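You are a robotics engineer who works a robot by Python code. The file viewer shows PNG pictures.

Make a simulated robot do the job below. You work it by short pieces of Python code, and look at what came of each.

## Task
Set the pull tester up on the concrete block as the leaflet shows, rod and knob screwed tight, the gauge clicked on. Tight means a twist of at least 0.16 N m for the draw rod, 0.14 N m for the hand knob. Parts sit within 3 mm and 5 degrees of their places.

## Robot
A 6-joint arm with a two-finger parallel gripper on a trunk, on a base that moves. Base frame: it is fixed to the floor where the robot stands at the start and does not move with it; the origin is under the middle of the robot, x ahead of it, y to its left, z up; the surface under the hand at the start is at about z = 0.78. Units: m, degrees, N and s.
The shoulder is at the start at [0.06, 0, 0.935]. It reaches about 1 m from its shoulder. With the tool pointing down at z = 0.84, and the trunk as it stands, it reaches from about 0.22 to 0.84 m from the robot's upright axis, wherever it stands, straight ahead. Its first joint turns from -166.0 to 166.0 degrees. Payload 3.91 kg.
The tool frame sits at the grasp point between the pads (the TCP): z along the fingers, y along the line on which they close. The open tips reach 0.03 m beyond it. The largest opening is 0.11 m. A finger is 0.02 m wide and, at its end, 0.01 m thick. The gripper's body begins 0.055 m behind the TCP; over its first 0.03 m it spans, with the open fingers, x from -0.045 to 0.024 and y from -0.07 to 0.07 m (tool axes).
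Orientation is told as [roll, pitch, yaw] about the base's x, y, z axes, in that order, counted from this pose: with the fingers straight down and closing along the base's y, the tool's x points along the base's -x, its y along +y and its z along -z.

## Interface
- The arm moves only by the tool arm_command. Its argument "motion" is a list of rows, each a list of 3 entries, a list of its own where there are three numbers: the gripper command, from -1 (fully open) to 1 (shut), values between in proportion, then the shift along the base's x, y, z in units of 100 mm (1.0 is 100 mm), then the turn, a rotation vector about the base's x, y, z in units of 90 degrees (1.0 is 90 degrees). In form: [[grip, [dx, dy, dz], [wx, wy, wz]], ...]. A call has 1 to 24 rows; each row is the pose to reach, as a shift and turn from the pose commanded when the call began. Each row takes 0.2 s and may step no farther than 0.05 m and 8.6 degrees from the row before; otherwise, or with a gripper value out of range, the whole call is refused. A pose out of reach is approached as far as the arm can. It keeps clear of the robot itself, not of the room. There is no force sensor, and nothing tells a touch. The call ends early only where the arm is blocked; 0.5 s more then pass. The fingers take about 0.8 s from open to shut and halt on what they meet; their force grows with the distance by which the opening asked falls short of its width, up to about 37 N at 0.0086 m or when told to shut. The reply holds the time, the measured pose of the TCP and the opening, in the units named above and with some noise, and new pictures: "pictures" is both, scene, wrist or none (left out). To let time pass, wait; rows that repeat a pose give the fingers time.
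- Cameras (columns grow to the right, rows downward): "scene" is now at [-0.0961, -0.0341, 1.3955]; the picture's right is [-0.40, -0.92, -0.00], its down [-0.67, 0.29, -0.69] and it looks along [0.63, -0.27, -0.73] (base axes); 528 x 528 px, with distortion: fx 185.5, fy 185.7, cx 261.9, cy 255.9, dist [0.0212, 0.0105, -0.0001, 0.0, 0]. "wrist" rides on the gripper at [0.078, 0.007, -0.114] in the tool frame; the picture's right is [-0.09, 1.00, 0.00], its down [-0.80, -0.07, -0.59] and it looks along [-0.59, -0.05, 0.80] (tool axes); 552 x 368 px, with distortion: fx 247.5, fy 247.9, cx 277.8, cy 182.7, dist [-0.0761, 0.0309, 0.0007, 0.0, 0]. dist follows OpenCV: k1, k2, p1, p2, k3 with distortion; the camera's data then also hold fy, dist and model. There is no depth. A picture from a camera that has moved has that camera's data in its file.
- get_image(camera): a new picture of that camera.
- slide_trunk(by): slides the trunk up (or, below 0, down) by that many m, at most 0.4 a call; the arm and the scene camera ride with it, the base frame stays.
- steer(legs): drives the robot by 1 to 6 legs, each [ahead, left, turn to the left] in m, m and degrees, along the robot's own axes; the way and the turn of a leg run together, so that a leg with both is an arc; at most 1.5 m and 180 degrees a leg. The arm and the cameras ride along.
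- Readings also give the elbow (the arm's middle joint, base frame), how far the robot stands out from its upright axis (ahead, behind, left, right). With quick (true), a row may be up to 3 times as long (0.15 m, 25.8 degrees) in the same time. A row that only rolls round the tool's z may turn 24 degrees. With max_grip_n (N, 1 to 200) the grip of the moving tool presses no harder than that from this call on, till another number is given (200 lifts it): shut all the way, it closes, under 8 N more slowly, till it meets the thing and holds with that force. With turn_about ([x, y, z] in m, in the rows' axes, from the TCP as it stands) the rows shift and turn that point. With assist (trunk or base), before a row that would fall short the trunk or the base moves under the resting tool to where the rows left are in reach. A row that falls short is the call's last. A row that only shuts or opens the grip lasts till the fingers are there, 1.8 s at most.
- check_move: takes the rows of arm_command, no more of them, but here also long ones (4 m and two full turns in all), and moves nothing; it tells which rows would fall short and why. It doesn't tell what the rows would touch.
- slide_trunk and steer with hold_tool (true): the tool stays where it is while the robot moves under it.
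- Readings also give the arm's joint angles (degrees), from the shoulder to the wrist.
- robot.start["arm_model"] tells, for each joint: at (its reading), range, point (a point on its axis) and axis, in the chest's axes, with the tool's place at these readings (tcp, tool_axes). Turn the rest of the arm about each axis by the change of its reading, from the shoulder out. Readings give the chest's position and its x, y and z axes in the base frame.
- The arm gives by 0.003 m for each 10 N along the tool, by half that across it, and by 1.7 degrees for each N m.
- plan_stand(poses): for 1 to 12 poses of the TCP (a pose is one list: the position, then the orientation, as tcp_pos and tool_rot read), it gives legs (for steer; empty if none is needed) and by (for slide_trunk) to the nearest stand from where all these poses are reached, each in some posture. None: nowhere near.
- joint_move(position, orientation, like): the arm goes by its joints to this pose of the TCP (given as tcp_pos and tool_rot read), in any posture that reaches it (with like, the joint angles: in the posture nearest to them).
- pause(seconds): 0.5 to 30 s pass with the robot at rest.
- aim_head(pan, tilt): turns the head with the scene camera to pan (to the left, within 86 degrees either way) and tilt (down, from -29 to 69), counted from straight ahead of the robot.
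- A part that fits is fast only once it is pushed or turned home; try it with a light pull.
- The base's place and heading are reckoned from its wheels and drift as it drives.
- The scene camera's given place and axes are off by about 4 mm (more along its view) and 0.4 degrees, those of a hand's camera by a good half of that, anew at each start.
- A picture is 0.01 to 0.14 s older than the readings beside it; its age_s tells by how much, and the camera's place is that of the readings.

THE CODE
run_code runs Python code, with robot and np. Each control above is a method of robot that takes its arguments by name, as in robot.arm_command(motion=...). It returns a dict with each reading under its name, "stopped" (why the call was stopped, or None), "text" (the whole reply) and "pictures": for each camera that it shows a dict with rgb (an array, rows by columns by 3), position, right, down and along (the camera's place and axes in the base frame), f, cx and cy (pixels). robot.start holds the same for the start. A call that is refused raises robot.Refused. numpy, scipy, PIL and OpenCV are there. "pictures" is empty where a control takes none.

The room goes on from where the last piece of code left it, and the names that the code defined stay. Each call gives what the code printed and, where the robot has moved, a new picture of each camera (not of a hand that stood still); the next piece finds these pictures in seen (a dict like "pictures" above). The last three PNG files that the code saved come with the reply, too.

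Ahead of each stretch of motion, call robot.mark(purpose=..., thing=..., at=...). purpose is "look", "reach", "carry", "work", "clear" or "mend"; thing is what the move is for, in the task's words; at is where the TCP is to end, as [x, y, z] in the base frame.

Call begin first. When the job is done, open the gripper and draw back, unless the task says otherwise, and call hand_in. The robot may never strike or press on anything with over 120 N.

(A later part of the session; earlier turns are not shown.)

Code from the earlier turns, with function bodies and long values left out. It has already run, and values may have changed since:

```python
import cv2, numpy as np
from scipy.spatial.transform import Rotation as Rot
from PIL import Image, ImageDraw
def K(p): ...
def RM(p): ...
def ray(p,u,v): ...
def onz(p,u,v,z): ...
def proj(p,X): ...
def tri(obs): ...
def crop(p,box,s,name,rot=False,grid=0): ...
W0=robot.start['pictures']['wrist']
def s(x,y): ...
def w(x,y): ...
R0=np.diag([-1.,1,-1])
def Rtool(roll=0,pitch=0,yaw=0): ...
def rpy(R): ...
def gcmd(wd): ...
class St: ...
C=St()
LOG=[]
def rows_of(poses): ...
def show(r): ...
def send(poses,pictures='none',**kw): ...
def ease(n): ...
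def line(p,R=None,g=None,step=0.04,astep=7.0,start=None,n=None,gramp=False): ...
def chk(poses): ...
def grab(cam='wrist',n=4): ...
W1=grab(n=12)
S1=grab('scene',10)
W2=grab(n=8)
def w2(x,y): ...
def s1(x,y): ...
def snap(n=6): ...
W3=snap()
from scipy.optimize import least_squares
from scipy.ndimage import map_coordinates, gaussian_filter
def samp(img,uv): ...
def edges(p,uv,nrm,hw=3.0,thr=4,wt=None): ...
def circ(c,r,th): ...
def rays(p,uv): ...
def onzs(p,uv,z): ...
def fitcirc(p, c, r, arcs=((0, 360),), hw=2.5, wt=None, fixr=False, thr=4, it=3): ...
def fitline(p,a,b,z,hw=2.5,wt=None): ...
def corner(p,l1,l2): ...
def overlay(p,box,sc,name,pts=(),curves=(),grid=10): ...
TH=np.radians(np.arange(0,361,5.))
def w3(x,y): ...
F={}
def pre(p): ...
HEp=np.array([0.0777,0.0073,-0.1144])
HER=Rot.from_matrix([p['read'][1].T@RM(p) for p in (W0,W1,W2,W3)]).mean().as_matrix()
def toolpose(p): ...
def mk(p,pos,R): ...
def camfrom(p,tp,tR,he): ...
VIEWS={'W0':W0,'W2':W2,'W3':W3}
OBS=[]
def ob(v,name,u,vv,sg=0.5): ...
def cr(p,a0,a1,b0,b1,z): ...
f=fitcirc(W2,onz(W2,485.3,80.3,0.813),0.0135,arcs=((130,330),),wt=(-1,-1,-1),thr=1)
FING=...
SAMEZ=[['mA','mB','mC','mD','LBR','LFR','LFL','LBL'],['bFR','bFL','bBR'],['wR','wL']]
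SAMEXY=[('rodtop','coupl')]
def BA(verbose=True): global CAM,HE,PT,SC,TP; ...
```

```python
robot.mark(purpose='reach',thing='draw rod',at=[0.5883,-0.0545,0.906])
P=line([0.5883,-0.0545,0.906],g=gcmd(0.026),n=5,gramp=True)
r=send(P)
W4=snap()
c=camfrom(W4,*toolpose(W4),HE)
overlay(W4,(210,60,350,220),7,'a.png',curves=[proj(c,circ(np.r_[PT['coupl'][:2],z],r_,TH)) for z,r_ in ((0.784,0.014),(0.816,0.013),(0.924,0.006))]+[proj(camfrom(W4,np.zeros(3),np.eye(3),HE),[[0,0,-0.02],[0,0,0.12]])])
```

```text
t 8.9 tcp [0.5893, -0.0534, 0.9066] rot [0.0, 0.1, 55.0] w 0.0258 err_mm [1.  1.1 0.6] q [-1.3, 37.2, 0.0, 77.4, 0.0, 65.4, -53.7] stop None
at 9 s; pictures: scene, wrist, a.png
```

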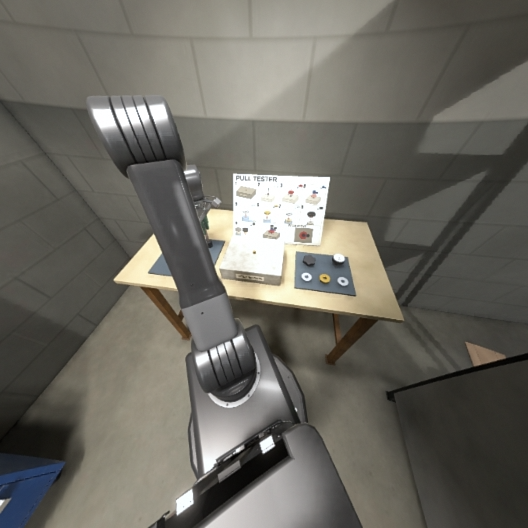

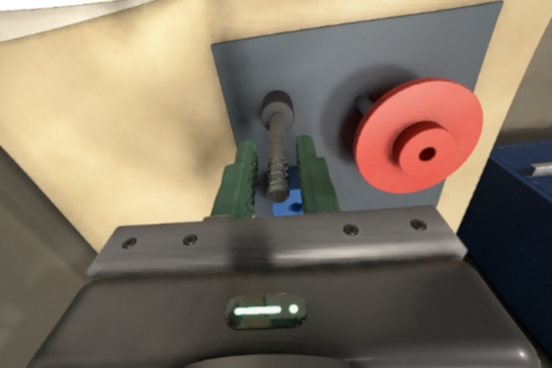

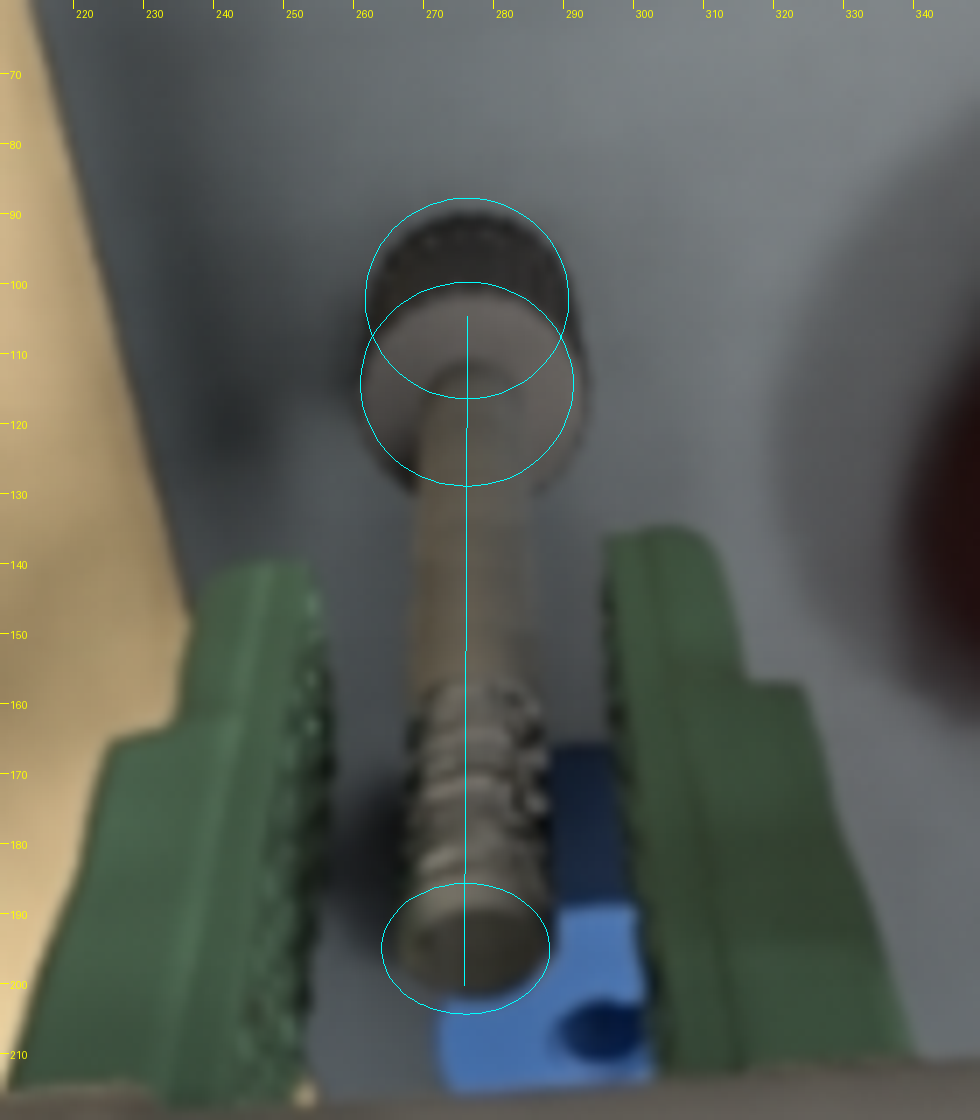

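```python
VIEWS['W4']=W4
c=camfrom(W4,*toolpose(W4),HE)
f1=fitcirc(c,onz(c,277.3,116,0.816),0.013,arcs=((200,340),),wt=(-1,-1,-1),thr=1,fixr=True); print(f1['uv'],f1['r'])
f2=fitcirc(c,onz(c,427,154,0.8558),0.0066); print(f2['uv'],f2['r'])
c3=CAM['W3']
f3=fitcirc(c3,onz(c3,279.5,90.7,0.816),0.013,arcs=((200,340),),wt=(-1,-1,-1),thr=1,fixr=True); print(f3['uv'],f3['r'])
f4=fitcirc(c3,onz(c3,396.5,118.2,0.8558),0.0066); print(f4['uv'],f4['r'])
a1=cr(c,(218,44),(280,33),(212,50),(224,100),0.7843); a2=cr(c,(440,10),(496,3),(500,8),(482,70),0.7843); print(a1,a2)
b1=cr(c3,(234,33),(300,22),(229,40),(245,120),0.7843); b2=cr(c3,(380,10),(440,3),(453,8),(440,66),0.7843); print(b1,b2)
OBS[:]=[o for o in OBS if not(o[0]=='W3' and o[1] in('LBR','LFR','coupl','red'))]
ob('W4','coupl',*f1['uv'],0.4);ob('W4','red',*f2['uv'],0.3);ob('W3','coupl',*f3['uv'],0.4);ob('W3','red',*f4['uv'],0.3)
ob('W4','LBR',*a1,.3);ob('W4','LFR',*a2,.4);ob('W3','LBR',*b1,.3);ob('W3','LFR',*b2,.4);ob('W4','rodtop',277.4,195.2,0.6)
FING+=[(0.0258,1,1,295.5,136.3),(0.0258,-1,1,253.5,139.8)]
BA()
tp,tR=TP['W4']; print('rod in tool',tR.T@(PT['rodtop']-tp),tR.T@(PT['coupl']-tp),tp)
```

```text
[277.1091 116.56  ] 0.013
[426.9002 153.867 ] 0.006664638771753254
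[279.7062  90.8458] 0.013
[396.5441 118.2102] 0.00678279144172696
[209.1282  43.281 ] [504.5774  -1.2852]
[226.1472  33.1492] [456.1981  -1.0414]
he mm [2.0685 0.5906 1.0181] deg [-0.2199 -0.219   0.0398] sd [0.6683 0.4168 1.1562] [0.1134 0.1847 0.1172] fing [0.0093 0.0296] cost 13.55276765895415 182
LBL [0.7369 0.0874 0.7844] [1.9 1.9 1.7] [('S', 0.8, -0.2), ('W3', 0.1, 0.1)]
LBR [ 0.5985 -0.1315  0.7844] [0.7 0.7 1.7] [('S', 0.2, -0.0), ('W2', -0.3, 0.5), ('W4', -0.1, 0.0), ('W3', 0.2, -0.0)]
LFL [0.5349 0.2157 0.7845] [1.4 2.1 1.7] [('S', -0.5, -0.1), ('W0', 0.0, -0.8), ('W3', -0.2, -0.1)]
LFR [ 0.396  -0.0035  0.7844] [1.  0.9 1.7] [('S', 0.1, 0.3), ('W0', 1.0, 0.1), ('W4', 0.0, -0.1), ('W3', -0.1, 0.0)]
bBR [ 0.4244 -0.3634  0.8471] [1.6 1.7 2.4] [('W0', -0.4, 1.1), ('W2', -0.0, -0.6)]
bFL [ 0.3839 -0.0596  0.8471] [2.6 2.3 2.5] [('S', 0.1, -0.3), ('W0', 0.2, -0.1)]
bFR [ 0.2582 -0.2586  0.8471] [2.  1.8 2.5] [('S', -0.1, 0.3), ('W0', -0.2, 0.1)]
blue [0.6338 0.0299 0.8304] [1.8 2.5 4.4] [('S', -0.2, 0.3), ('W0', -0.3, 0.4), ('W3', 0.0, -0.0)]
br [ 0.2078 -0.429   0.8045] [2.1 1.3 5. ] [('S', 0.2, 0.3), ('W0', 0.0, 0.1)]
coupl [ 0.5887 -0.0536  0.8164] [0.8 0.9 2.7] [('W2', 0.5, -0.8), ('W4', -0.1, -0.1), ('W3', -0.0, 0.2)]
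gauge [ 0.2598 -0.5331  0.8242] [2.9 1.4 5.5] [('S', -0.1, -0.2), ('W0', -0.0, -0.1)]
knob [ 0.3104 -0.4237  0.8095] [1.1 1.1 1.9] [('S', 0.2, 0.1), ('W0', 0.0, 0.0), ('W2', 0.0, -0.0)]
mA [ 0.1049 -0.4986  0.7844] [1.5 1.5 1.7] [('W0', 0.0, 0.0), ('S', 0.0, 0.1)]
mB [ 0.2275 -0.3063  0.7844] [1.6 1.5 1.7] [('W0', 0.0, -0.1), ('S', -0.0, -0.2)]
mC [ 0.3956 -0.413   0.7845] [1.3 1.3 1.7] [('W0', -0.3, 0.0), ('W2', 0.2, -0.2), ('S', 0.3, 0.1)]
mD [ 0.2738 -0.6057  0.7844] [1.5 1.6 1.7] [('W0', 0.1, 0.3), ('W2', -0.2, 0.0), ('S', -0.2, -0.0)]
red [0.5081 0.033  0.8549] [0.6 1.5 2.1] [('S', -0.0, 0.2), ('W0', -0.1, -0.1), ('W4', 0.0, 0.0), ('W3', -0.0, -0.0)]
rodtop [ 0.5887 -0.0535  0.9225] [0.8 0.9 1.8] [('S', -0.5, -0.3), ('W0', -0.2, 0.7), ('W3', -0.1, -0.2), ('W4', -0.0, 0.1)]
stud [ 0.4071 -0.2119  0.8539] [1.5 0.8 5.9] [('S', -0.1, 0.0), ('W2', -0.0, 0.0)]
wL [ 0.245  -0.3701  0.7982] [2.  1.4 3.8] [('S', 0.1, 0.1), ('W0', 0.0, 0.0)]
wR [ 0.1703 -0.488   0.7982] [1.6 1.2 3.8] [('S', -0.0, -0.0), ('W0', -0.0, -0.0)]
rod in tool [ 0.      0.0008 -0.0162] [-0.0001  0.0006  0.0899] [ 0.5893 -0.054   0.9063]
at 9 s; pictures: none, as the robot has not moved
```

```python
def bez(ctrl,t):
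    c=[np.array(x,float) for x in ctrl]
    while len(c)>1: c=[a_+(b_-a_)*t for a_,b_ in zip(c[:-1],c[1:])]
    return c[0]
def smooth(t): t=np.clip(t,0,1); return t*t*(3-2*t)
def curve(ctrl,yaw0,yaw1,g=None,step=0.04,astep=7.5,rs=(0.0,1.0),gs=(0.0,0.6),start=None,tilt0=(0,0),tilt1=(0,0)):
    p0,_,g0=start if start else (C.p,C.R,C.g); g=g0 if g is None else g
    ts=np.linspace(0,1,400); X=np.array([bez([p0]+list(ctrl),t) for t in ts])
    u=np.clip((ts-rs[0])/(rs[1]-rs[0]),0,1); u=0.5*u+0.5*smooth(u)
    E=np.array([*tilt0,yaw0])+u[:,None]*(np.array([*tilt1,yaw1])-np.array([*tilt0,yaw0]))
    G=g0+(g-g0)*np.clip((ts-gs[0])/(gs[1]-gs[0]),0,1)
    ds=np.maximum(np.linalg.norm(np.diff(X,axis=0),axis=1)/step,np.linalg.norm(np.diff(E,axis=0),axis=1)/astep); S=np.r_[0,np.cumsum(ds)]
    n=int(np.ceil(S[-1]+1.0)); v=np.ones(n); v[0]=0.5; v[-1]=0.4
    if n>5: v[-2]=0.8
    sv=np.cumsum(v)/v.sum()*S[-1]
    I=lambda A,s_:np.array([np.interp(s_,S,A[:,k]) for k in range(A.shape[1])])
    return [(I(X,s_),Rtool(*I(E,s_)),float(np.interp(s_,S,G))) for s_ in sv]
r=send([(C.p.copy(),C.R,1.0)])
W5=snap()
crop(W5,(210,60,350,220),6,'a.png',grid=10)
```

```text
t 9.6 tcp [0.5889, -0.0532, 0.9062] rot [-0.3, 0.1, 55.0] w 0.0113 err_mm [0.6 1.3 0.2] q [-1.3, 37.1, 0.0, 77.7, -0.1, 65.0, -53.6] stop None
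at 10 s; pictures: scene, wrist, a.png
```

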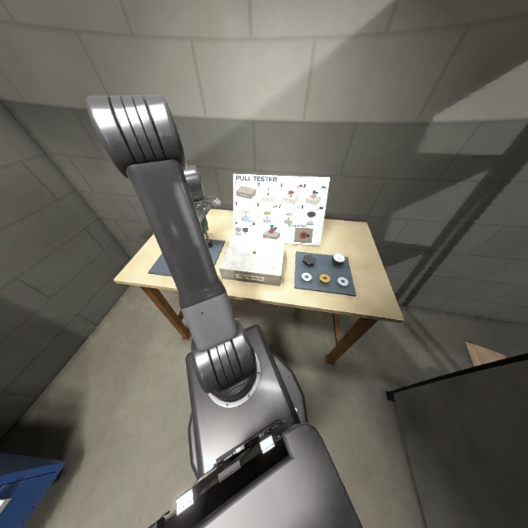

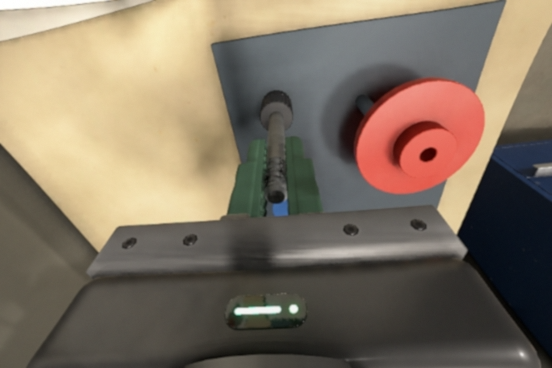

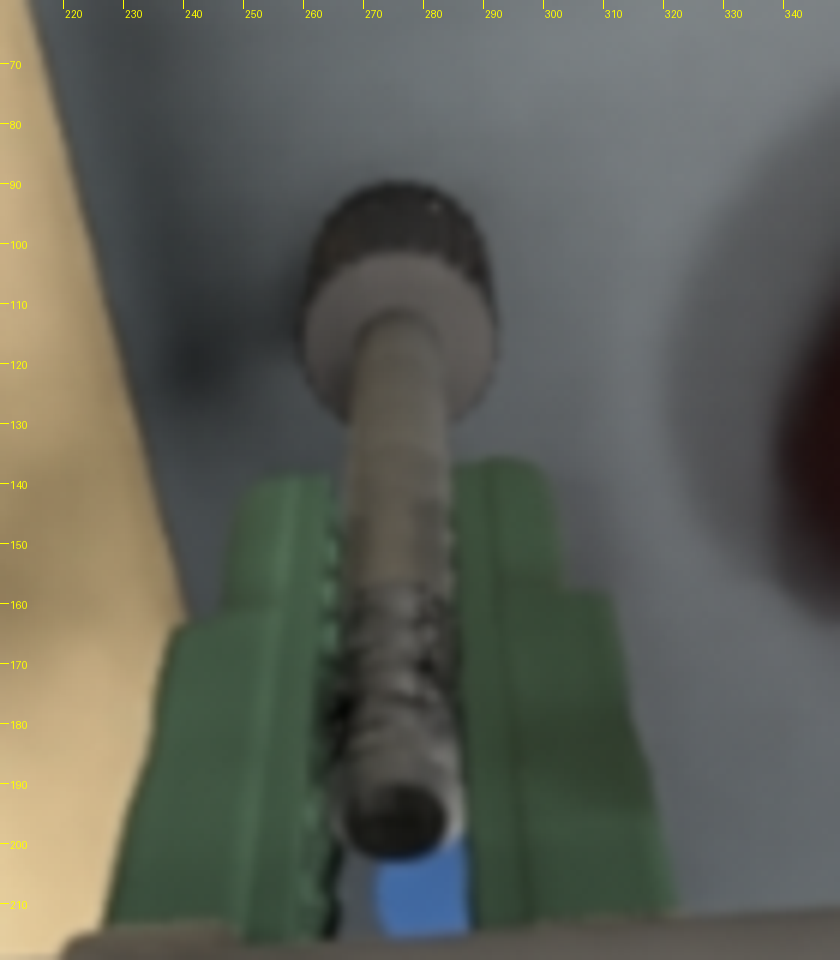

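```python
robot.mark(purpose='carry',thing='draw rod',at=[0.407,-0.212,0.975])
P=curve([[0.5883,-0.0545,1.03],[0.55,-0.085,1.02],[0.427,-0.192,1.0]],55,140,rs=(0.1,1.0))
for p_,R_,g_ in P: print(p_,rpy(R_))
chk(P)
r=send(P)
W6=snap(); S6=grab('scene',4)
crop(W6,(200,50,380,220),6,'a.png',grid=10)
```

```text
[ 0.5879 -0.0548  0.9257] [ 0.  0. 55.]
[ 0.5843 -0.0577  0.9607] [ 0.      0.     59.7419]
[ 0.5789 -0.0622  0.9798] [ 0.      0.     67.1269]
[ 0.5725 -0.0674  0.9919] [ 0.      0.     74.5118]
[ 0.5651 -0.0736  1.0001] [ 0.      0.     81.8968]
[ 0.5567 -0.0807  1.0057] [ 0.      0.     89.2818]
[ 0.547  -0.0888  1.0093] [ 0.      0.     96.6667]
[ 0.5358 -0.0983  1.0114] [  0.       0.     104.0517]
[ 0.5228 -0.1094  1.0121] [  0.       0.     111.4367]
[ 0.5073 -0.1226  1.0114] [  0.       0.     118.8216]
[ 0.4881 -0.1391  1.0094] [  0.       0.     126.2066]
[ 0.4624 -0.1613  1.0057] [  0.       0.     133.5755]
[ 0.4388 -0.1817  1.0019] [  0.       0.     138.2907]
[ 0.427 -0.192  1.   ] [  0.   0. 140.]
every row is in reach
t 13.4 tcp [0.4265, -0.1886, 1.0022] rot [-0.1, 0.0, 139.7] w 0.0113 err_mm [-0.5  3.4  2.2] q [18.2, 16.9, 0.0, 90.0, 0.1, 73.1, -157.9] stop None
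at 13 s; pictures: scene, wrist, a.png
```

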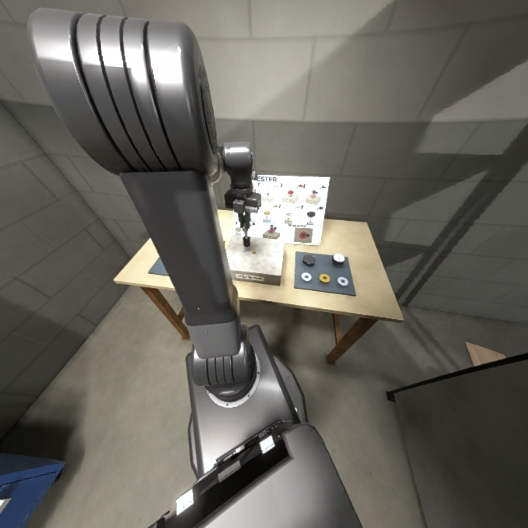

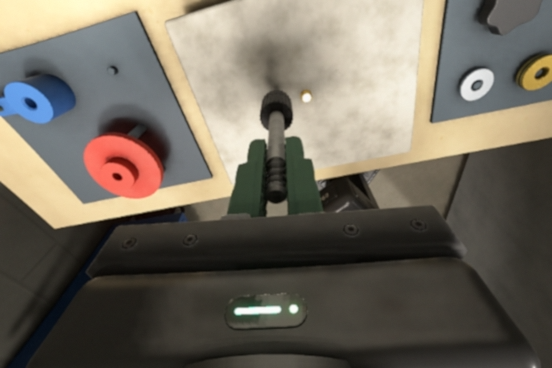

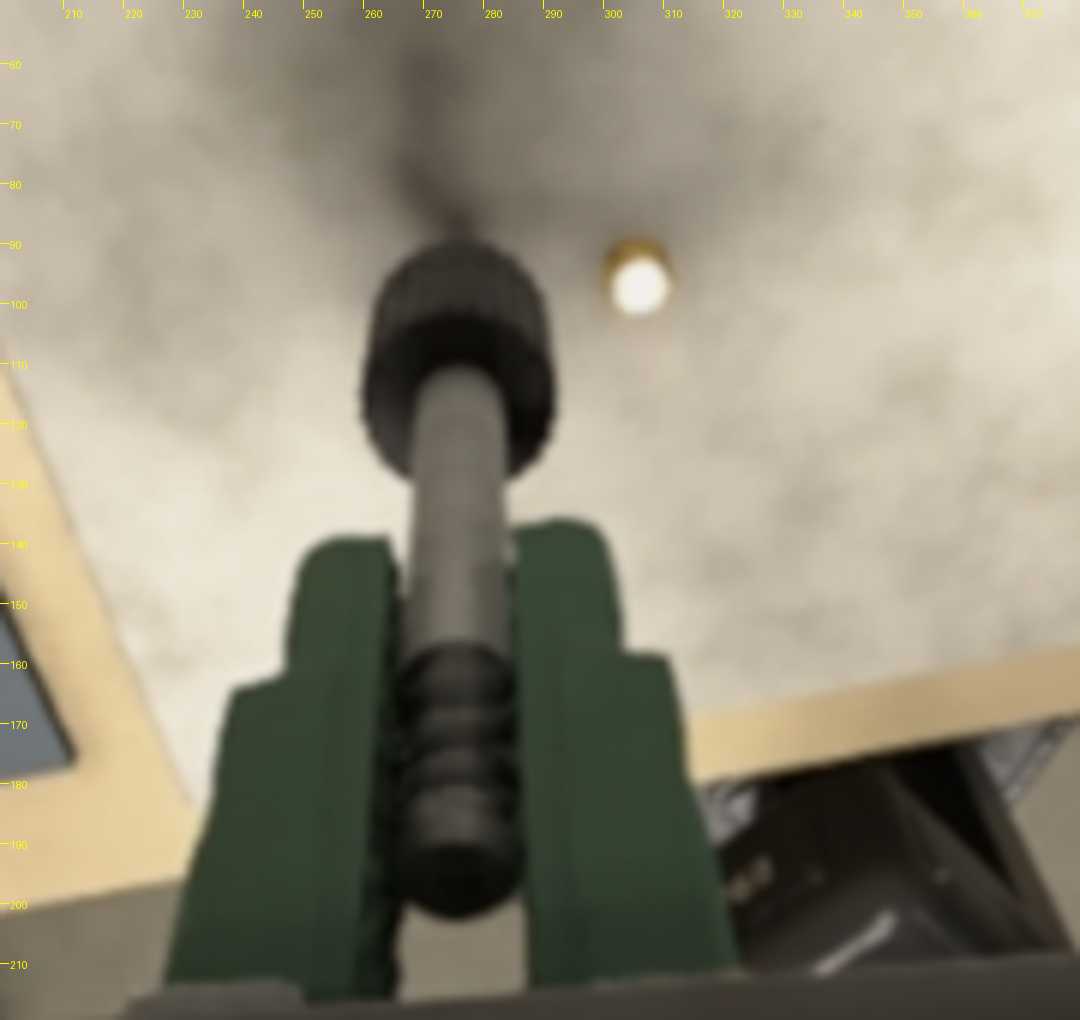

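```python
print(toolpose(W6)[0],W6['read'][0],C.p, rpy(toolpose(W6)[1]))
c=camfrom(W6,*toolpose(W6),HE)
for n in ('stud','red','blue','wL','br','LBR','LFR','LFL','mB','bFR','knob'): print(n,proj(c,PT[n]))
crop(W6,(0,0,240,230),6,'a.png',grid=10)
crop(W6,(392,0,552,170),7,'b.png',grid=10)
```

```text
[ 0.4265 -0.1888  1.0023] [ 0.4265 -0.1886  1.0022] [ 0.427 -0.192  1.   ] [ -0.0416  -0.1354 139.7126]
stud [[305.1471  92.5321]]
red [[114.3668 174.7973]]
blue [[ 24.8073 101.2214]]
wL [[477.686   83.2633]]
br [[543.0844  71.1785]]
LBR [[131.4431   6.6903]]
LFR [[210.9192 176.3185]]
LFL [[ 81.1066 202.7615]]
mB [[431.7576 121.261 ]]
bFR [[410.9882 149.8666]]
knob [[518.1492  -0.3911]]
at 13 s; pictures: a.png, b.png
```

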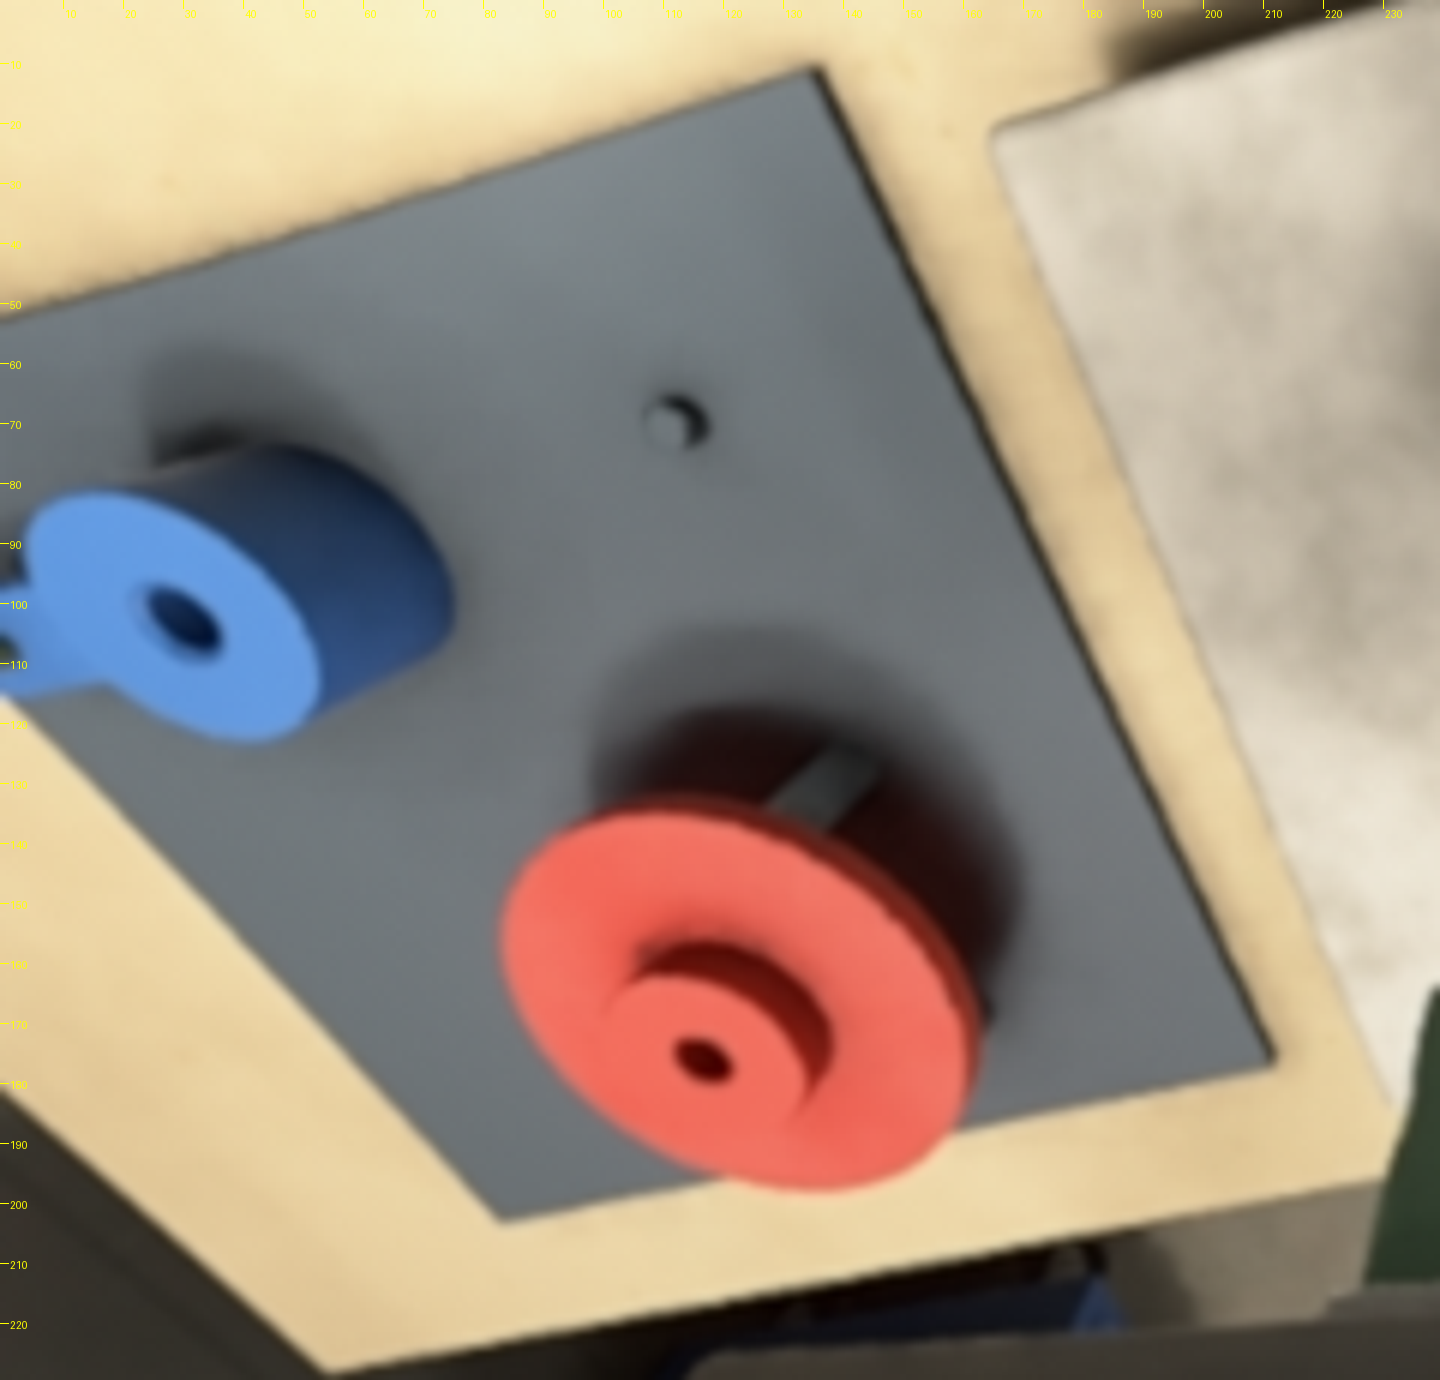

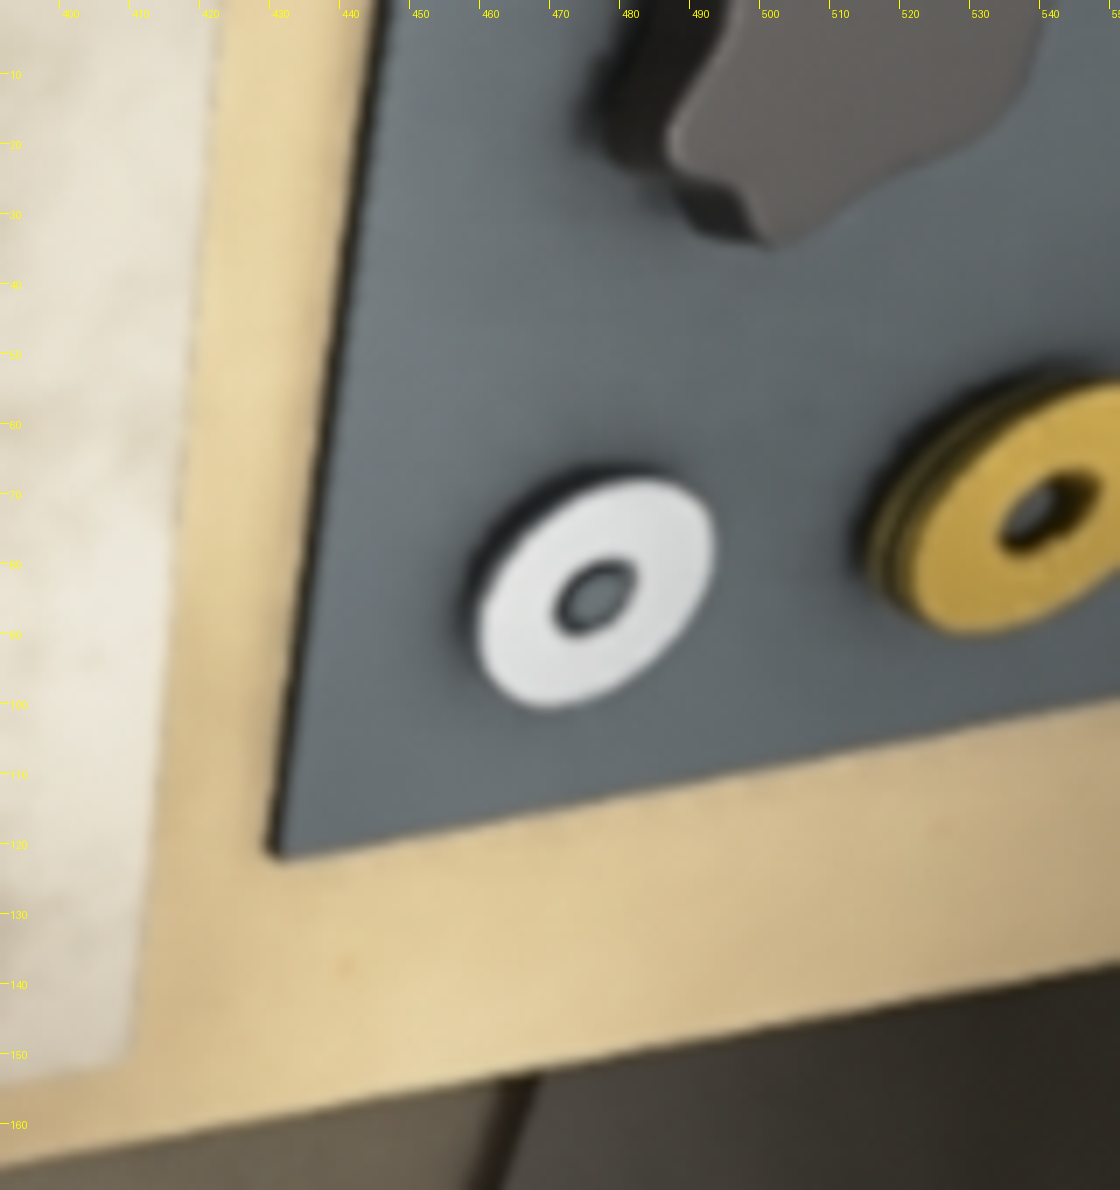

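```python
VIEWS['W6']=W6
f=fitcirc(c,onz(c,306,97,0.856),0.0045,wt=(0,0,-1)); print(f['uv'],f['r']); ob('W6','stud',*f['uv'],0.3)
f=fitcirc(c,onz(c,116.7,176,0.855),0.0067); print(f['uv'],f['r']); ob('W6','red',*f['uv'],0.3)
f=fitcirc(c,onz(c,28.5,102.5,0.828),0.025,arcs=((200,500),),wt=(0,-1,-1)); print(f['uv'],f['r']); ob('W6','blue',*f['uv'],0.4)
f=fitcirc(c,onz(c,476.7,84.5,0.795),0.0195,wt=(-1,-1,-1)); print(f['uv'],f['r']); ob('W6','wL',*f['uv'],0.4)
f=fitcirc(c,onz(c,541.5,72.5,0.80),0.0195,arcs=((40,300),),wt=(-1,-1,0)); print(f['uv'],f['r']); ob('W6','br',*f['uv'],0.5)
ob('W6','LBR',134.7,10.6,0.7);ob('W6','LFR',211,177.2,.7);ob('W6','LFL',82.6,203.3,.6);ob('W6','mB',431.6,122.4,.7);ob('W6','bFR',409.4,151,0.8)
ob('W6','bBL',164.3,21.3,.8);ob('W2','bBL',*w2(474,338)[1:],0.8); SAMEZ[1].append('bBL')
BA()
```

```text
[306.2762  97.4006] 0.0043765133333176914
[116.7979 176.328 ] 0.006560028300817242
[ 29.4118 103.4404] 0.024611389219501248
[476.4464  84.832 ] 0.019631205066497674
[541.3331  72.8908] 0.019708231387705208
he mm [2.322  1.0881 0.1194] deg [-0.1769 -0.0905  0.1522] sd [0.6423 0.4117 1.1024] [0.0873 0.1464 0.1108] fing [0.0094 0.0298] cost 21.88760028263795 213
LBL [0.736  0.0865 0.7849] [1.9 1.9 1.6] [('S', 0.9, -0.2), ('W3', 0.1, 0.1)]
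LBR [ 0.5975 -0.1319  0.7849] [0.7 0.6 1.6] [('S', 0.3, 0.0), ('W2', -0.6, 0.6), ('W4', 0.0, -0.0), ('W3', 0.2, -0.0), ('W6', -0.5, -0.6)]
LFL [0.5351 0.215  0.7849] [1.1 1.8 1.6] [('S', -0.4, -0.2), ('W0', -0.1, -0.6), ('W3', -0.5, 0.1), ('W6', 0.2, 0.3)]
LFR [ 0.3952 -0.0035  0.7849] [0.8 0.8 1.6] [('S', 0.1, 0.4), ('W0', 1.1, 0.0), ('W4', -0.0, -0.0), ('W3', -0.2, 0.1), ('W6', 1.2, 0.5)]
bBL [ 0.5514 -0.1645  0.8464] [1.  0.8 1.7] [('W6', -0.1, 0.1), ('W2', -0.2, -0.0)]
bBR [ 0.4237 -0.3637  0.8464] [1.5 1.6 1.7] [('W0', -0.6, 0.9), ('W2', 0.1, -0.7)]
bFL [ 0.3841 -0.0588  0.8464] [2.3 2.  1.7] [('S', 0.0, -0.2), ('W0', 0.1, -0.1)]
bFR [ 0.2584 -0.2573  0.8464] [1.3 1.  1.7] [('S', -0.4, 0.3), ('W0', 0.0, 0.2), ('W6', 0.2, -0.0)]
blue [0.6334 0.0304 0.829 ] [1.3 1.9 2.7] [('S', -0.2, 0.6), ('W0', -0.2, 0.1), ('W3', 0.2, -0.1), ('W6', -0.1, -0.1)]
br [ 0.2071 -0.4285  0.8038] [1.1 0.9 1.7] [('S', 0.1, 0.4), ('W0', 0.0, 0.1), ('W6', 0.0, -0.0)]
coupl [ 0.5878 -0.0539  0.817 ] [0.8 0.9 2.6] [('W2', 0.3, -0.8), ('W4', -0.1, -0.1), ('W3', -0.0, 0.2)]
gauge [ 0.2589 -0.533   0.824 ] [2.8 1.3 5.4] [('S', -0.1, -0.2), ('W0', -0.0, -0.0)]
knob [ 0.3091 -0.4235  0.8098] [1.1 1.  1.9] [('S', 0.3, 0.1), ('W0', 0.1, -0.0), ('W2', 0.0, 0.1)]
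mA [ 0.1038 -0.4982  0.7849] [1.4 1.4 1.6] [('W0', 0.1, 0.1), ('S', 0.2, 0.1)]
mB [ 0.2271 -0.306   0.7849] [1.3 1.  1.6] [('W0', 0.0, 0.2), ('S', 0.0, -0.4), ('W6', 0.1, 0.2)]
mC [ 0.3943 -0.4127  0.7849] [1.2 1.2 1.6] [('W0', -0.2, 0.1), ('W2', 0.2, -0.1), ('S', 0.3, 0.1)]
mD [ 0.272  -0.6054  0.7849] [1.4 1.5 1.6] [('W0', 0.1, 0.2), ('W2', -0.2, 0.1), ('S', -0.1, -0.0)]
red [0.5073 0.0333 0.8548] [0.6 1.3 1.9] [('S', -0.0, 0.4), ('W0', 0.1, -0.3), ('W4', 0.0, -0.1), ('W3', 0.0, 0.0), ('W6', -0.1, -0.1)]
rodtop [ 0.5878 -0.0538  0.9233] [0.8 0.9 1.7] [('S', -0.5, -0.4), ('W0', 0.2, 0.9), ('W3', -0.1, -0.3), ('W4', -0.1, 0.1)]
stud [ 0.4054 -0.211   0.8592] [0.6 0.5 1.7] [('S', -0.1, -0.6), ('W2', 0.1, -0.1), ('W6', 0.0, -0.0)]
wL [ 0.2445 -0.3695  0.7975] [1.1 0.8 1.7] [('S', -0.0, 0.2), ('W0', 0.0, 0.0), ('W6', 0.0, -0.0)]
wR [ 0.1695 -0.4877  0.7975] [1.3 1.1 1.8] [('S', -0.1, 0.0), ('W0', -0.0, -0.0)]
at 13 s; pictures: none, as the robot has not moved
```

```python
def tcam(p):  # camera in a frame with the TCP at the origin and the tool pointing down at yaw 0
    return camfrom(p,np.zeros(3),R0,HE)
ct=tcam(W6)
fa=fitcirc(ct,[0,0,-0.1214],0.0135,arcs=((195,345),),wt=(1,1,1))
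fb=fitcirc(ct,[0,0,-0.0893],0.0135,arcs=((-5,50),(130,185)),wt=(1,1,1))
fc=fitcirc(ct,[0,0,0.016],0.0055,arcs=((50,130),),wt=(1,1,1),fixr=True)
for f in (fa,fb,fc): print(f['c']*1000,f['r']*1000,f['rms'])
overlay(W6,(240,80,320,210),9,'a.png',pts=[f['e'] for f in (fa,fb,fc)],curves=[proj(ct,circ(f['c'],f['r'],TH)) for f in (fa,fb,fc)])
tp,tR=TP['W6']; print(tp,rpy(tR))
```

```text
[   0.1196   -0.0862 -121.4   ] 14.622576698371146 0.10920171771859566
[  0.158   -0.1001 -89.3   ] 14.307454620179698 0.10372113059041606
[ 0.2691  0.0738 16.    ] 5.5 0.05083401288474788
[ 0.4275 -0.1892  1.0028] [ -0.0857  -0.0637 139.6721]
at 13 s; pictures: a.png
```

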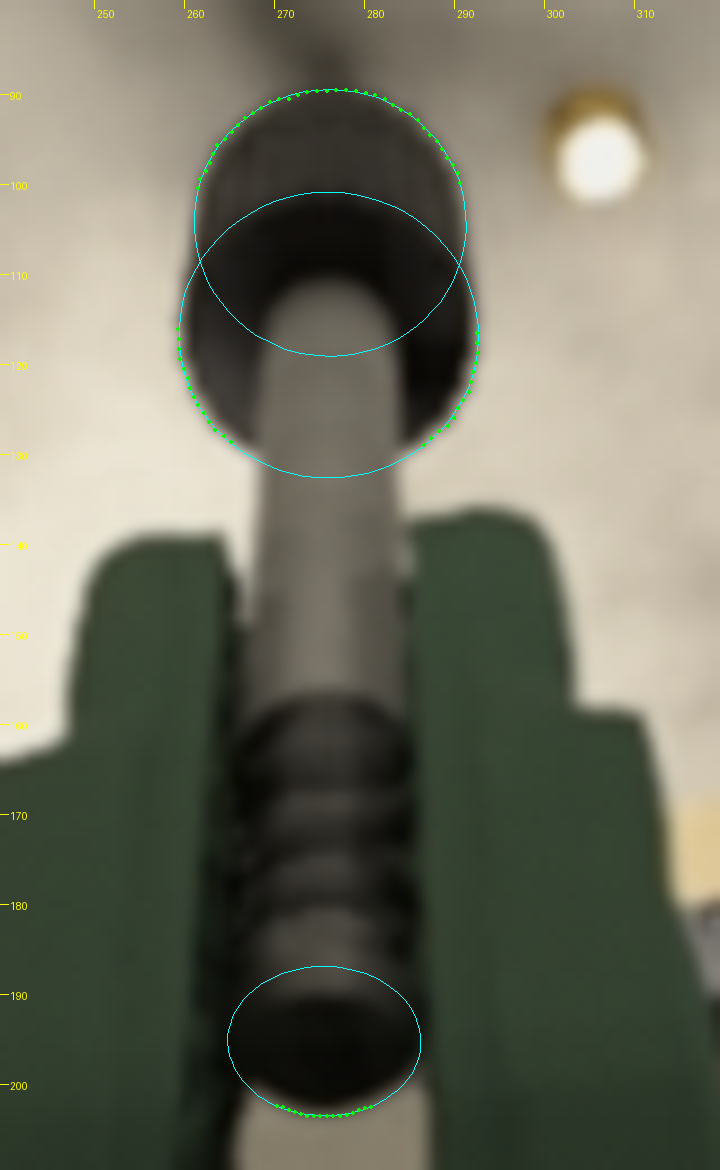

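```python
C.p=TP['W6'][0].copy()
ST=PT['stud'].copy()
P=curve([[ST[0]+0.003,ST[1]+0.003,0.998],[ST[0],ST[1],0.985]],140,142,step=0.012)
r=send(P)
W7=snap()
def locate(p,feats,verbose=True):
    # pose of the tool from known round features and the readings
    tp,tR=toolpose(p); c=camfrom(p,tp,tR,HE); ob_=[]
    for n in feats:
        r_,kw=FE[n]
        uv=proj(c,PT[n])[0]
        if not(5<uv[0]<547 and 5<uv[1]<205): continue
        try:
            f=fitcirc(c,PT[n],r_,**kw)
        except Exception as e: print('no',n); continue
        if f['rms']<0.5 and abs(f['r']-r_)<0.001: ob_.append((n,f['uv']))
    def res(d):
        c=camfrom(p,tp+d[:3],Rot.from_rotvec(d[3:]).as_matrix()@tR,HE)
        return np.r_[((proj(c,[PT[n] for n,_ in ob_])-[u for _,u in ob_])/0.25).ravel(),d[:3]/0.0007,d[3:]/np.radians(0.1)]
    o=least_squares(res,np.zeros(6),loss='soft_l1',x_scale=0.001); d=o.x
    if verbose: print('seen',[n for n,_ in ob_],'res',np.round(o.fun[:-6]*0.25,1),'pose',tp+d[:3],rpy(Rot.from_rotvec(d[3:]).as_matrix()@tR),'readings',tp)
    return tp+d[:3],Rot.from_rotvec(d[3:]).as_matrix()@tR
FE={'red':(0.0066,{}),'blue':(0.0246,dict(arcs=((200,500),),wt=(0,-1,-1))),'wL':(0.0196,dict(wt=(-1,-1,-1))),'wR':(0.0196,dict(wt=(-1,-1,-1))),'br':(0.0197,dict(wt=(-1,-1,0)))}
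locate(W7,FE)
```

```text
t 14.9 tcp [0.4051, -0.2114, 0.9826] rot [-0.2, -0.3, 141.7] w 0.0113 err_mm [-0.3 -0.4 -2.4] q [22.3, 17.3, 0.0, 93.1, 0.3, 69.8, -164.2] stop None
seen ['red', 'wL', 'br'] res [-0.1 -0.  -0.  -0.   0.1 -0. ] pose [ 0.4066 -0.2119  0.9829] [ -0.1982  -0.3465 141.737 ] readings [ 0.405  -0.2113  0.9823]
at 15 s; pictures: scene, wrist
```

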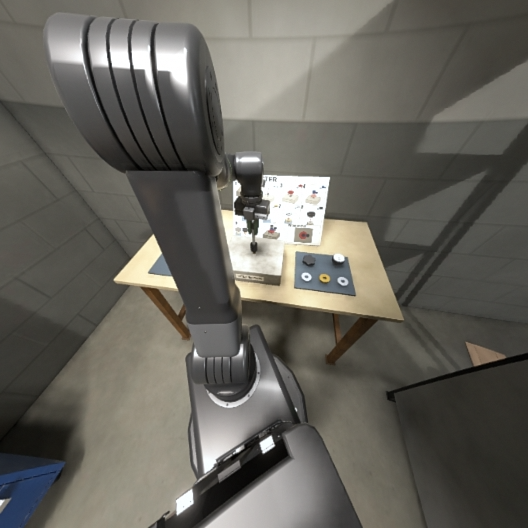

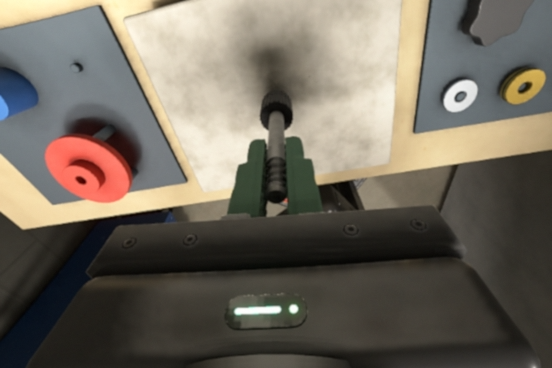

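```python
tp,tR=locate(W7,FE)
tip=tp+tR@np.array([-0.0001,-0.0001,0.1214]); print('mouth - stud mm',(tip-ST)*1000, 'axis',tR[:,2])
print(LOG[-1]['text'])
```

```text
seen ['red', 'wL', 'br'] res [-0.1 -0.  -0.  -0.   0.1 -0. ] pose [ 0.4066 -0.2119  0.9829] [ -0.1982  -0.3465 141.737 ] readings [ 0.405  -0.2113  0.9823]
mouth - stud mm [ 0.9086 -0.0266  2.3418] axis [-0.0026  0.0065 -1.    ]
time_s: 14.9
tcp_pos: [0.4051, -0.2114, 0.9826]
tool_rot: [-0.2, -0.3, 141.7]
grip_width: 0.0113
joint angles: [22.3, 17.3, 0.0, 93.1, 0.3, 69.8, -164.2]
elbow: [0.1346, -0.0316, 1.3596]
joints allow a turn about the tool's z of: [330.0, 0.0]
trunk travel left (down, up): [-0.35, 0.19]
robot x, y, heading: [-0.0016, -0.001, 0.1]
stands out: [0.488, 0.28, 0.28, 0.291]
chest position: [0.0003, -0.0003, 0.9334]
chest axes: [[1.0, 0.0, -0.0006], [0.0, 1.0, 0.0006], [0.0006, -0.0006, 1.0]]
head pan, tilt: [-23.3, 46.7]
at 15 s; pictures: none, as the robot has not moved
```

```python
C.R=Rtool(-0.2,0,142); C.p=np.array([0.4058,-0.2113,0.9835])
robot.mark(purpose='carry',thing='draw rod',at=[0.4054,-0.211,0.974])
r=send(line([0.4054,-0.211,0.974],Rtool(0,0,142),n=4))
W8=snap()
tp,tR=locate(W8,FE); print('mouth - stud mm',(tp+tR@np.array([0,0,0.1214])-ST)*1000)
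def rodin(p):
    ct=tcam(p)
    fa=fitcirc(ct,[0,0,-0.1214],0.0146,arcs=((195,345),),wt=(1,1,1),fixr=True,thr=2)
    fb=fitcirc(ct,[0,0,-0.0893],0.0143,arcs=((-5,50),(130,185)),wt=(1,1,1),fixr=True)
    fc=fitcirc(ct,[0,0,0.016],0.0055,arcs=((50,130),),wt=(1,1,1),fixr=True)
    print('rod in hand',[np.round(f['c'][:2]*1000,2) for f in (fa,fb,fc)])
rodin(W8)
```

```text
t 15.9 tcp [0.4035, -0.2099, 0.9772] rot [-0.1, -0.2, 141.7] w 0.0113 err_mm [-1.9  1.1  3.2] q [22.3, 17.6, 0.0, 93.8, 0.2, 68.8, -164.1] stop None
seen ['red', 'wL', 'br'] res [-0.  -0.  -0.  -0.   0.  -0.1] pose [ 0.4047 -0.2106  0.9767] [ -0.0539  -0.2439 141.7398] readings [ 0.4037 -0.2101  0.9769]
mouth - stud mm [-1.0399  0.7961 -3.8329]
rod in hand [array([0.36, 0.08]), array([ 0.69, -0.06]), array([1.15, 0.11])]
at 16 s; pictures: scene, wrist
```

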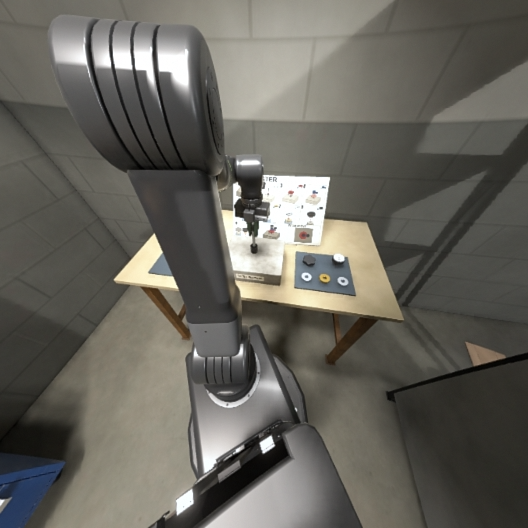

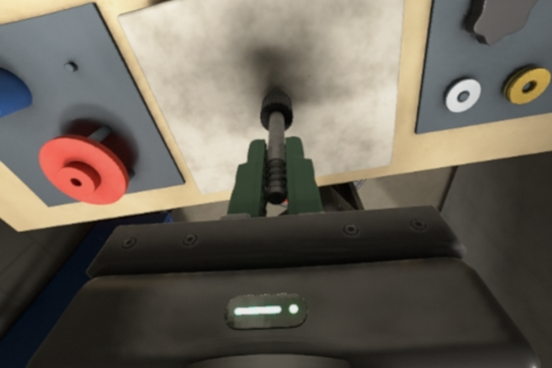

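```python
C.yaw=142.0
def twist(dyaw,rate=22.0,g=None,dz=0.0,prof=None,**kw):
    g=C.g if g is None else g
    n=int(np.ceil(abs(dyaw)/rate+1.0)); v=np.ones(n)
    if n>2: v[0]=0.5; v[-1]=0.5
    t=np.cumsum(v)/v.sum()
    assert n<=24
    rows=[[float(g),[0.,0.,float(dz*10*x)],[0.,0.,float(dyaw*x/90)]] for x in t]
    r=robot.arm_command(motion=rows,**kw)
    C.R=Rot.from_euler('z',dyaw,degrees=True).as_matrix()@C.R; C.yaw+=dyaw; C.g=g; C.p=C.p+[0,0,dz]
    LOG.append(r); show(r); print('yaw lag',round(((r['tool_rot'][2]-C.yaw+180)%360)-180,2))
    if r['stopped']: print(r['text'])
    return r
robot.mark(purpose='work',thing='draw rod',at=[0.4054,-0.211,0.972])
r=twist(-328)
W9=snap()
rodin(W9)
tp,tR=locate(W9,FE); print('mouth - stud mm',(tp+tR@np.array([0,0,0.1214])-ST)*1000)
```

```text
t 19.5 tcp [0.4046, -0.2107, 0.9757] rot [-0.2, -0.1, 174.2] w 0.0113 err_mm [-0.8  0.3  1.7] q [22.3, 17.6, 0.0, 94.1, 0.0, 68.5, 163.5] stop None
yaw lag 0.2
rod in hand [array([0.38, 0.04]), array([ 0.8 , -0.12]), array([1.13, 0.09])]
seen ['wL', 'wR', 'br'] res [-0.1  0.1  0.1 -0.1  0.1 -0. ] pose [ 0.4048 -0.2111  0.9757] [ -0.0344  -0.1909 174.8419] readings [ 0.4044 -0.2101  0.9755]
mouth - stud mm [-0.9412 -0.0373 -4.919 ]
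at 19 s; pictures: scene, wrist
```

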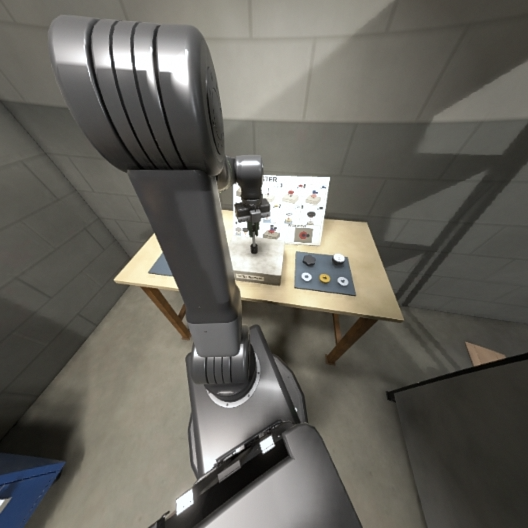

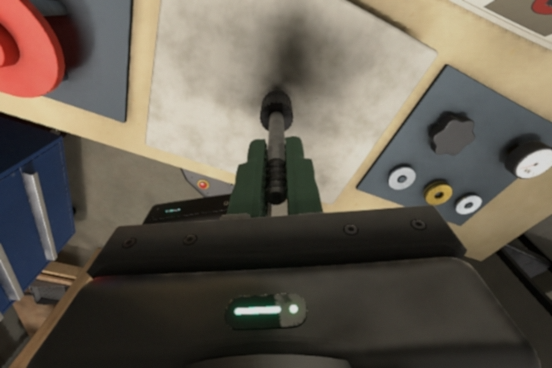

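```python
r=send(line([0.4054,-0.211,0.9795],n=2))
W10=snap()
rodin(W10)
tp,tR=locate(W10,FE); print('mouth - stud mm',(tp+tR@np.array([0,0,0.1214])-ST)*1000)
```

```text
t 20.0 tcp [0.4046, -0.2107, 0.9757] rot [-0.2, -0.1, 174.1] w 0.0113 err_mm [-0.8  0.3 -3.8] q [22.2, 17.5, 0.0, 94.1, 0.0, 68.6, 163.6] stop None
rod in hand [array([0.4 , 0.04]), array([ 0.79, -0.11]), array([1.17, 0.07])]
seen ['wL', 'wR', 'br'] res [-0.  -0.   0.  -0.   0.1  0. ] pose [ 0.4046 -0.2108  0.9757] [ -0.0416  -0.2096 174.1409] readings [ 0.4044 -0.2101  0.9755]
mouth - stud mm [-1.1908  0.2976 -4.8868]
at 20 s; pictures: scene, wrist
```

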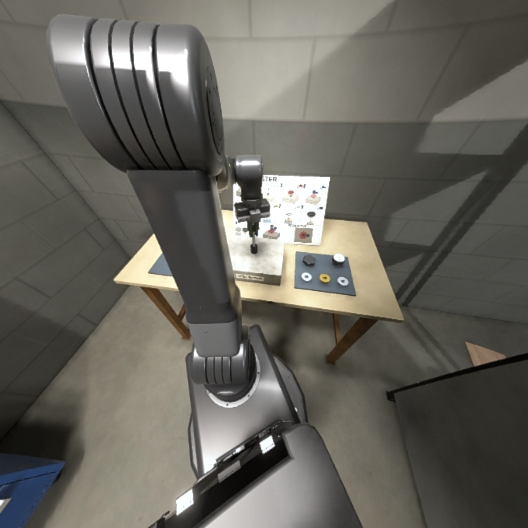

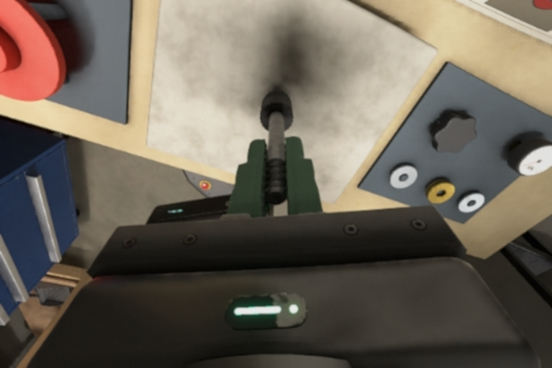

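```python
def rollrows(dyaw,g,rate=23.0,off=(0,0,0),dz=0.0):
    n=int(np.ceil(abs(dyaw)/rate+1.0)); v=np.ones(n)
    if n>2: v[0]=0.6; v[-1]=0.4
    t=np.cumsum(v)/v.sum()
    return [[float(g),[float(off[0]*10),float(off[1]*10),float((off[2]+dz*x)*10)],[0.,0.,float(dyaw*x/90)]] for x in t]
def dorows(rows,**kw):
    r=robot.arm_command(motion=rows,**kw); L=rows[-1]
    dyaw=L[2][2]*90
    C.R=Rot.from_euler('z',dyaw,degrees=True).as_matrix()@C.R; C.yaw+=dyaw; C.g=L[0]; C.p=C.p+np.array(L[1])/10
    LOG.append(r); show(r); print('   yaw lag',round(((r['tool_rot'][2]-C.yaw+180)%360)-180,2))
    if r['stopped']: print(r['text'])
    return r
def rewind(dyaw,wopen,off=(0,0,0)):
    g=gcmd(wopen); rows=[]
    if np.any(off): rows.append([C.g,[float(x*10) for x in off],[0,0,0]])
    rows.append([g,[float(x*10) for x in off],[0,0,0]])
    return dorows(rows+rollrows(dyaw,g,off=off))
def stroke(dyaw,dz=0.0,rate=23.0,**kw):
    return dorows([[1.0,[0,0,0],[0,0,0]]]+rollrows(dyaw,1.0,rate=rate,dz=dz),**kw)
robot.mark(purpose='work',thing='draw rod',at=[0.4048,-0.2108,0.973])
r=rewind(328,0.024,off=(-0.0006,0.0002,-0.0045))
W11=snap()
crop(W11,(220,70,340,220),6,'a.png',grid=10)
tp,tR=locate(W11,FE); rodin(W11)
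```

```text
t 24.4 tcp [0.4027, -0.2113, 0.9752] rot [0.2, 0.0, 142.2] w 0.0243 err_mm [-2.1 -0.5  0.2] q [22.3, 17.6, 0.0, 94.2, -0.1, 68.2, -164.5] stop None
   yaw lag 0.2
seen ['red', 'wL', 'br'] res [-0.1 -0.1  0.1  0.  -0.   0. ] pose [ 0.4049 -0.2116  0.9749] [  0.1987  -0.0429 141.8985] readings [ 0.4031 -0.2114  0.9744]
rod in hand [array([ 1.54, -1.5 ]), array([ 1.92, -1.61]), array([ 2.23, -0.95])]
at 24 s; pictures: scene, wrist, a.png
```

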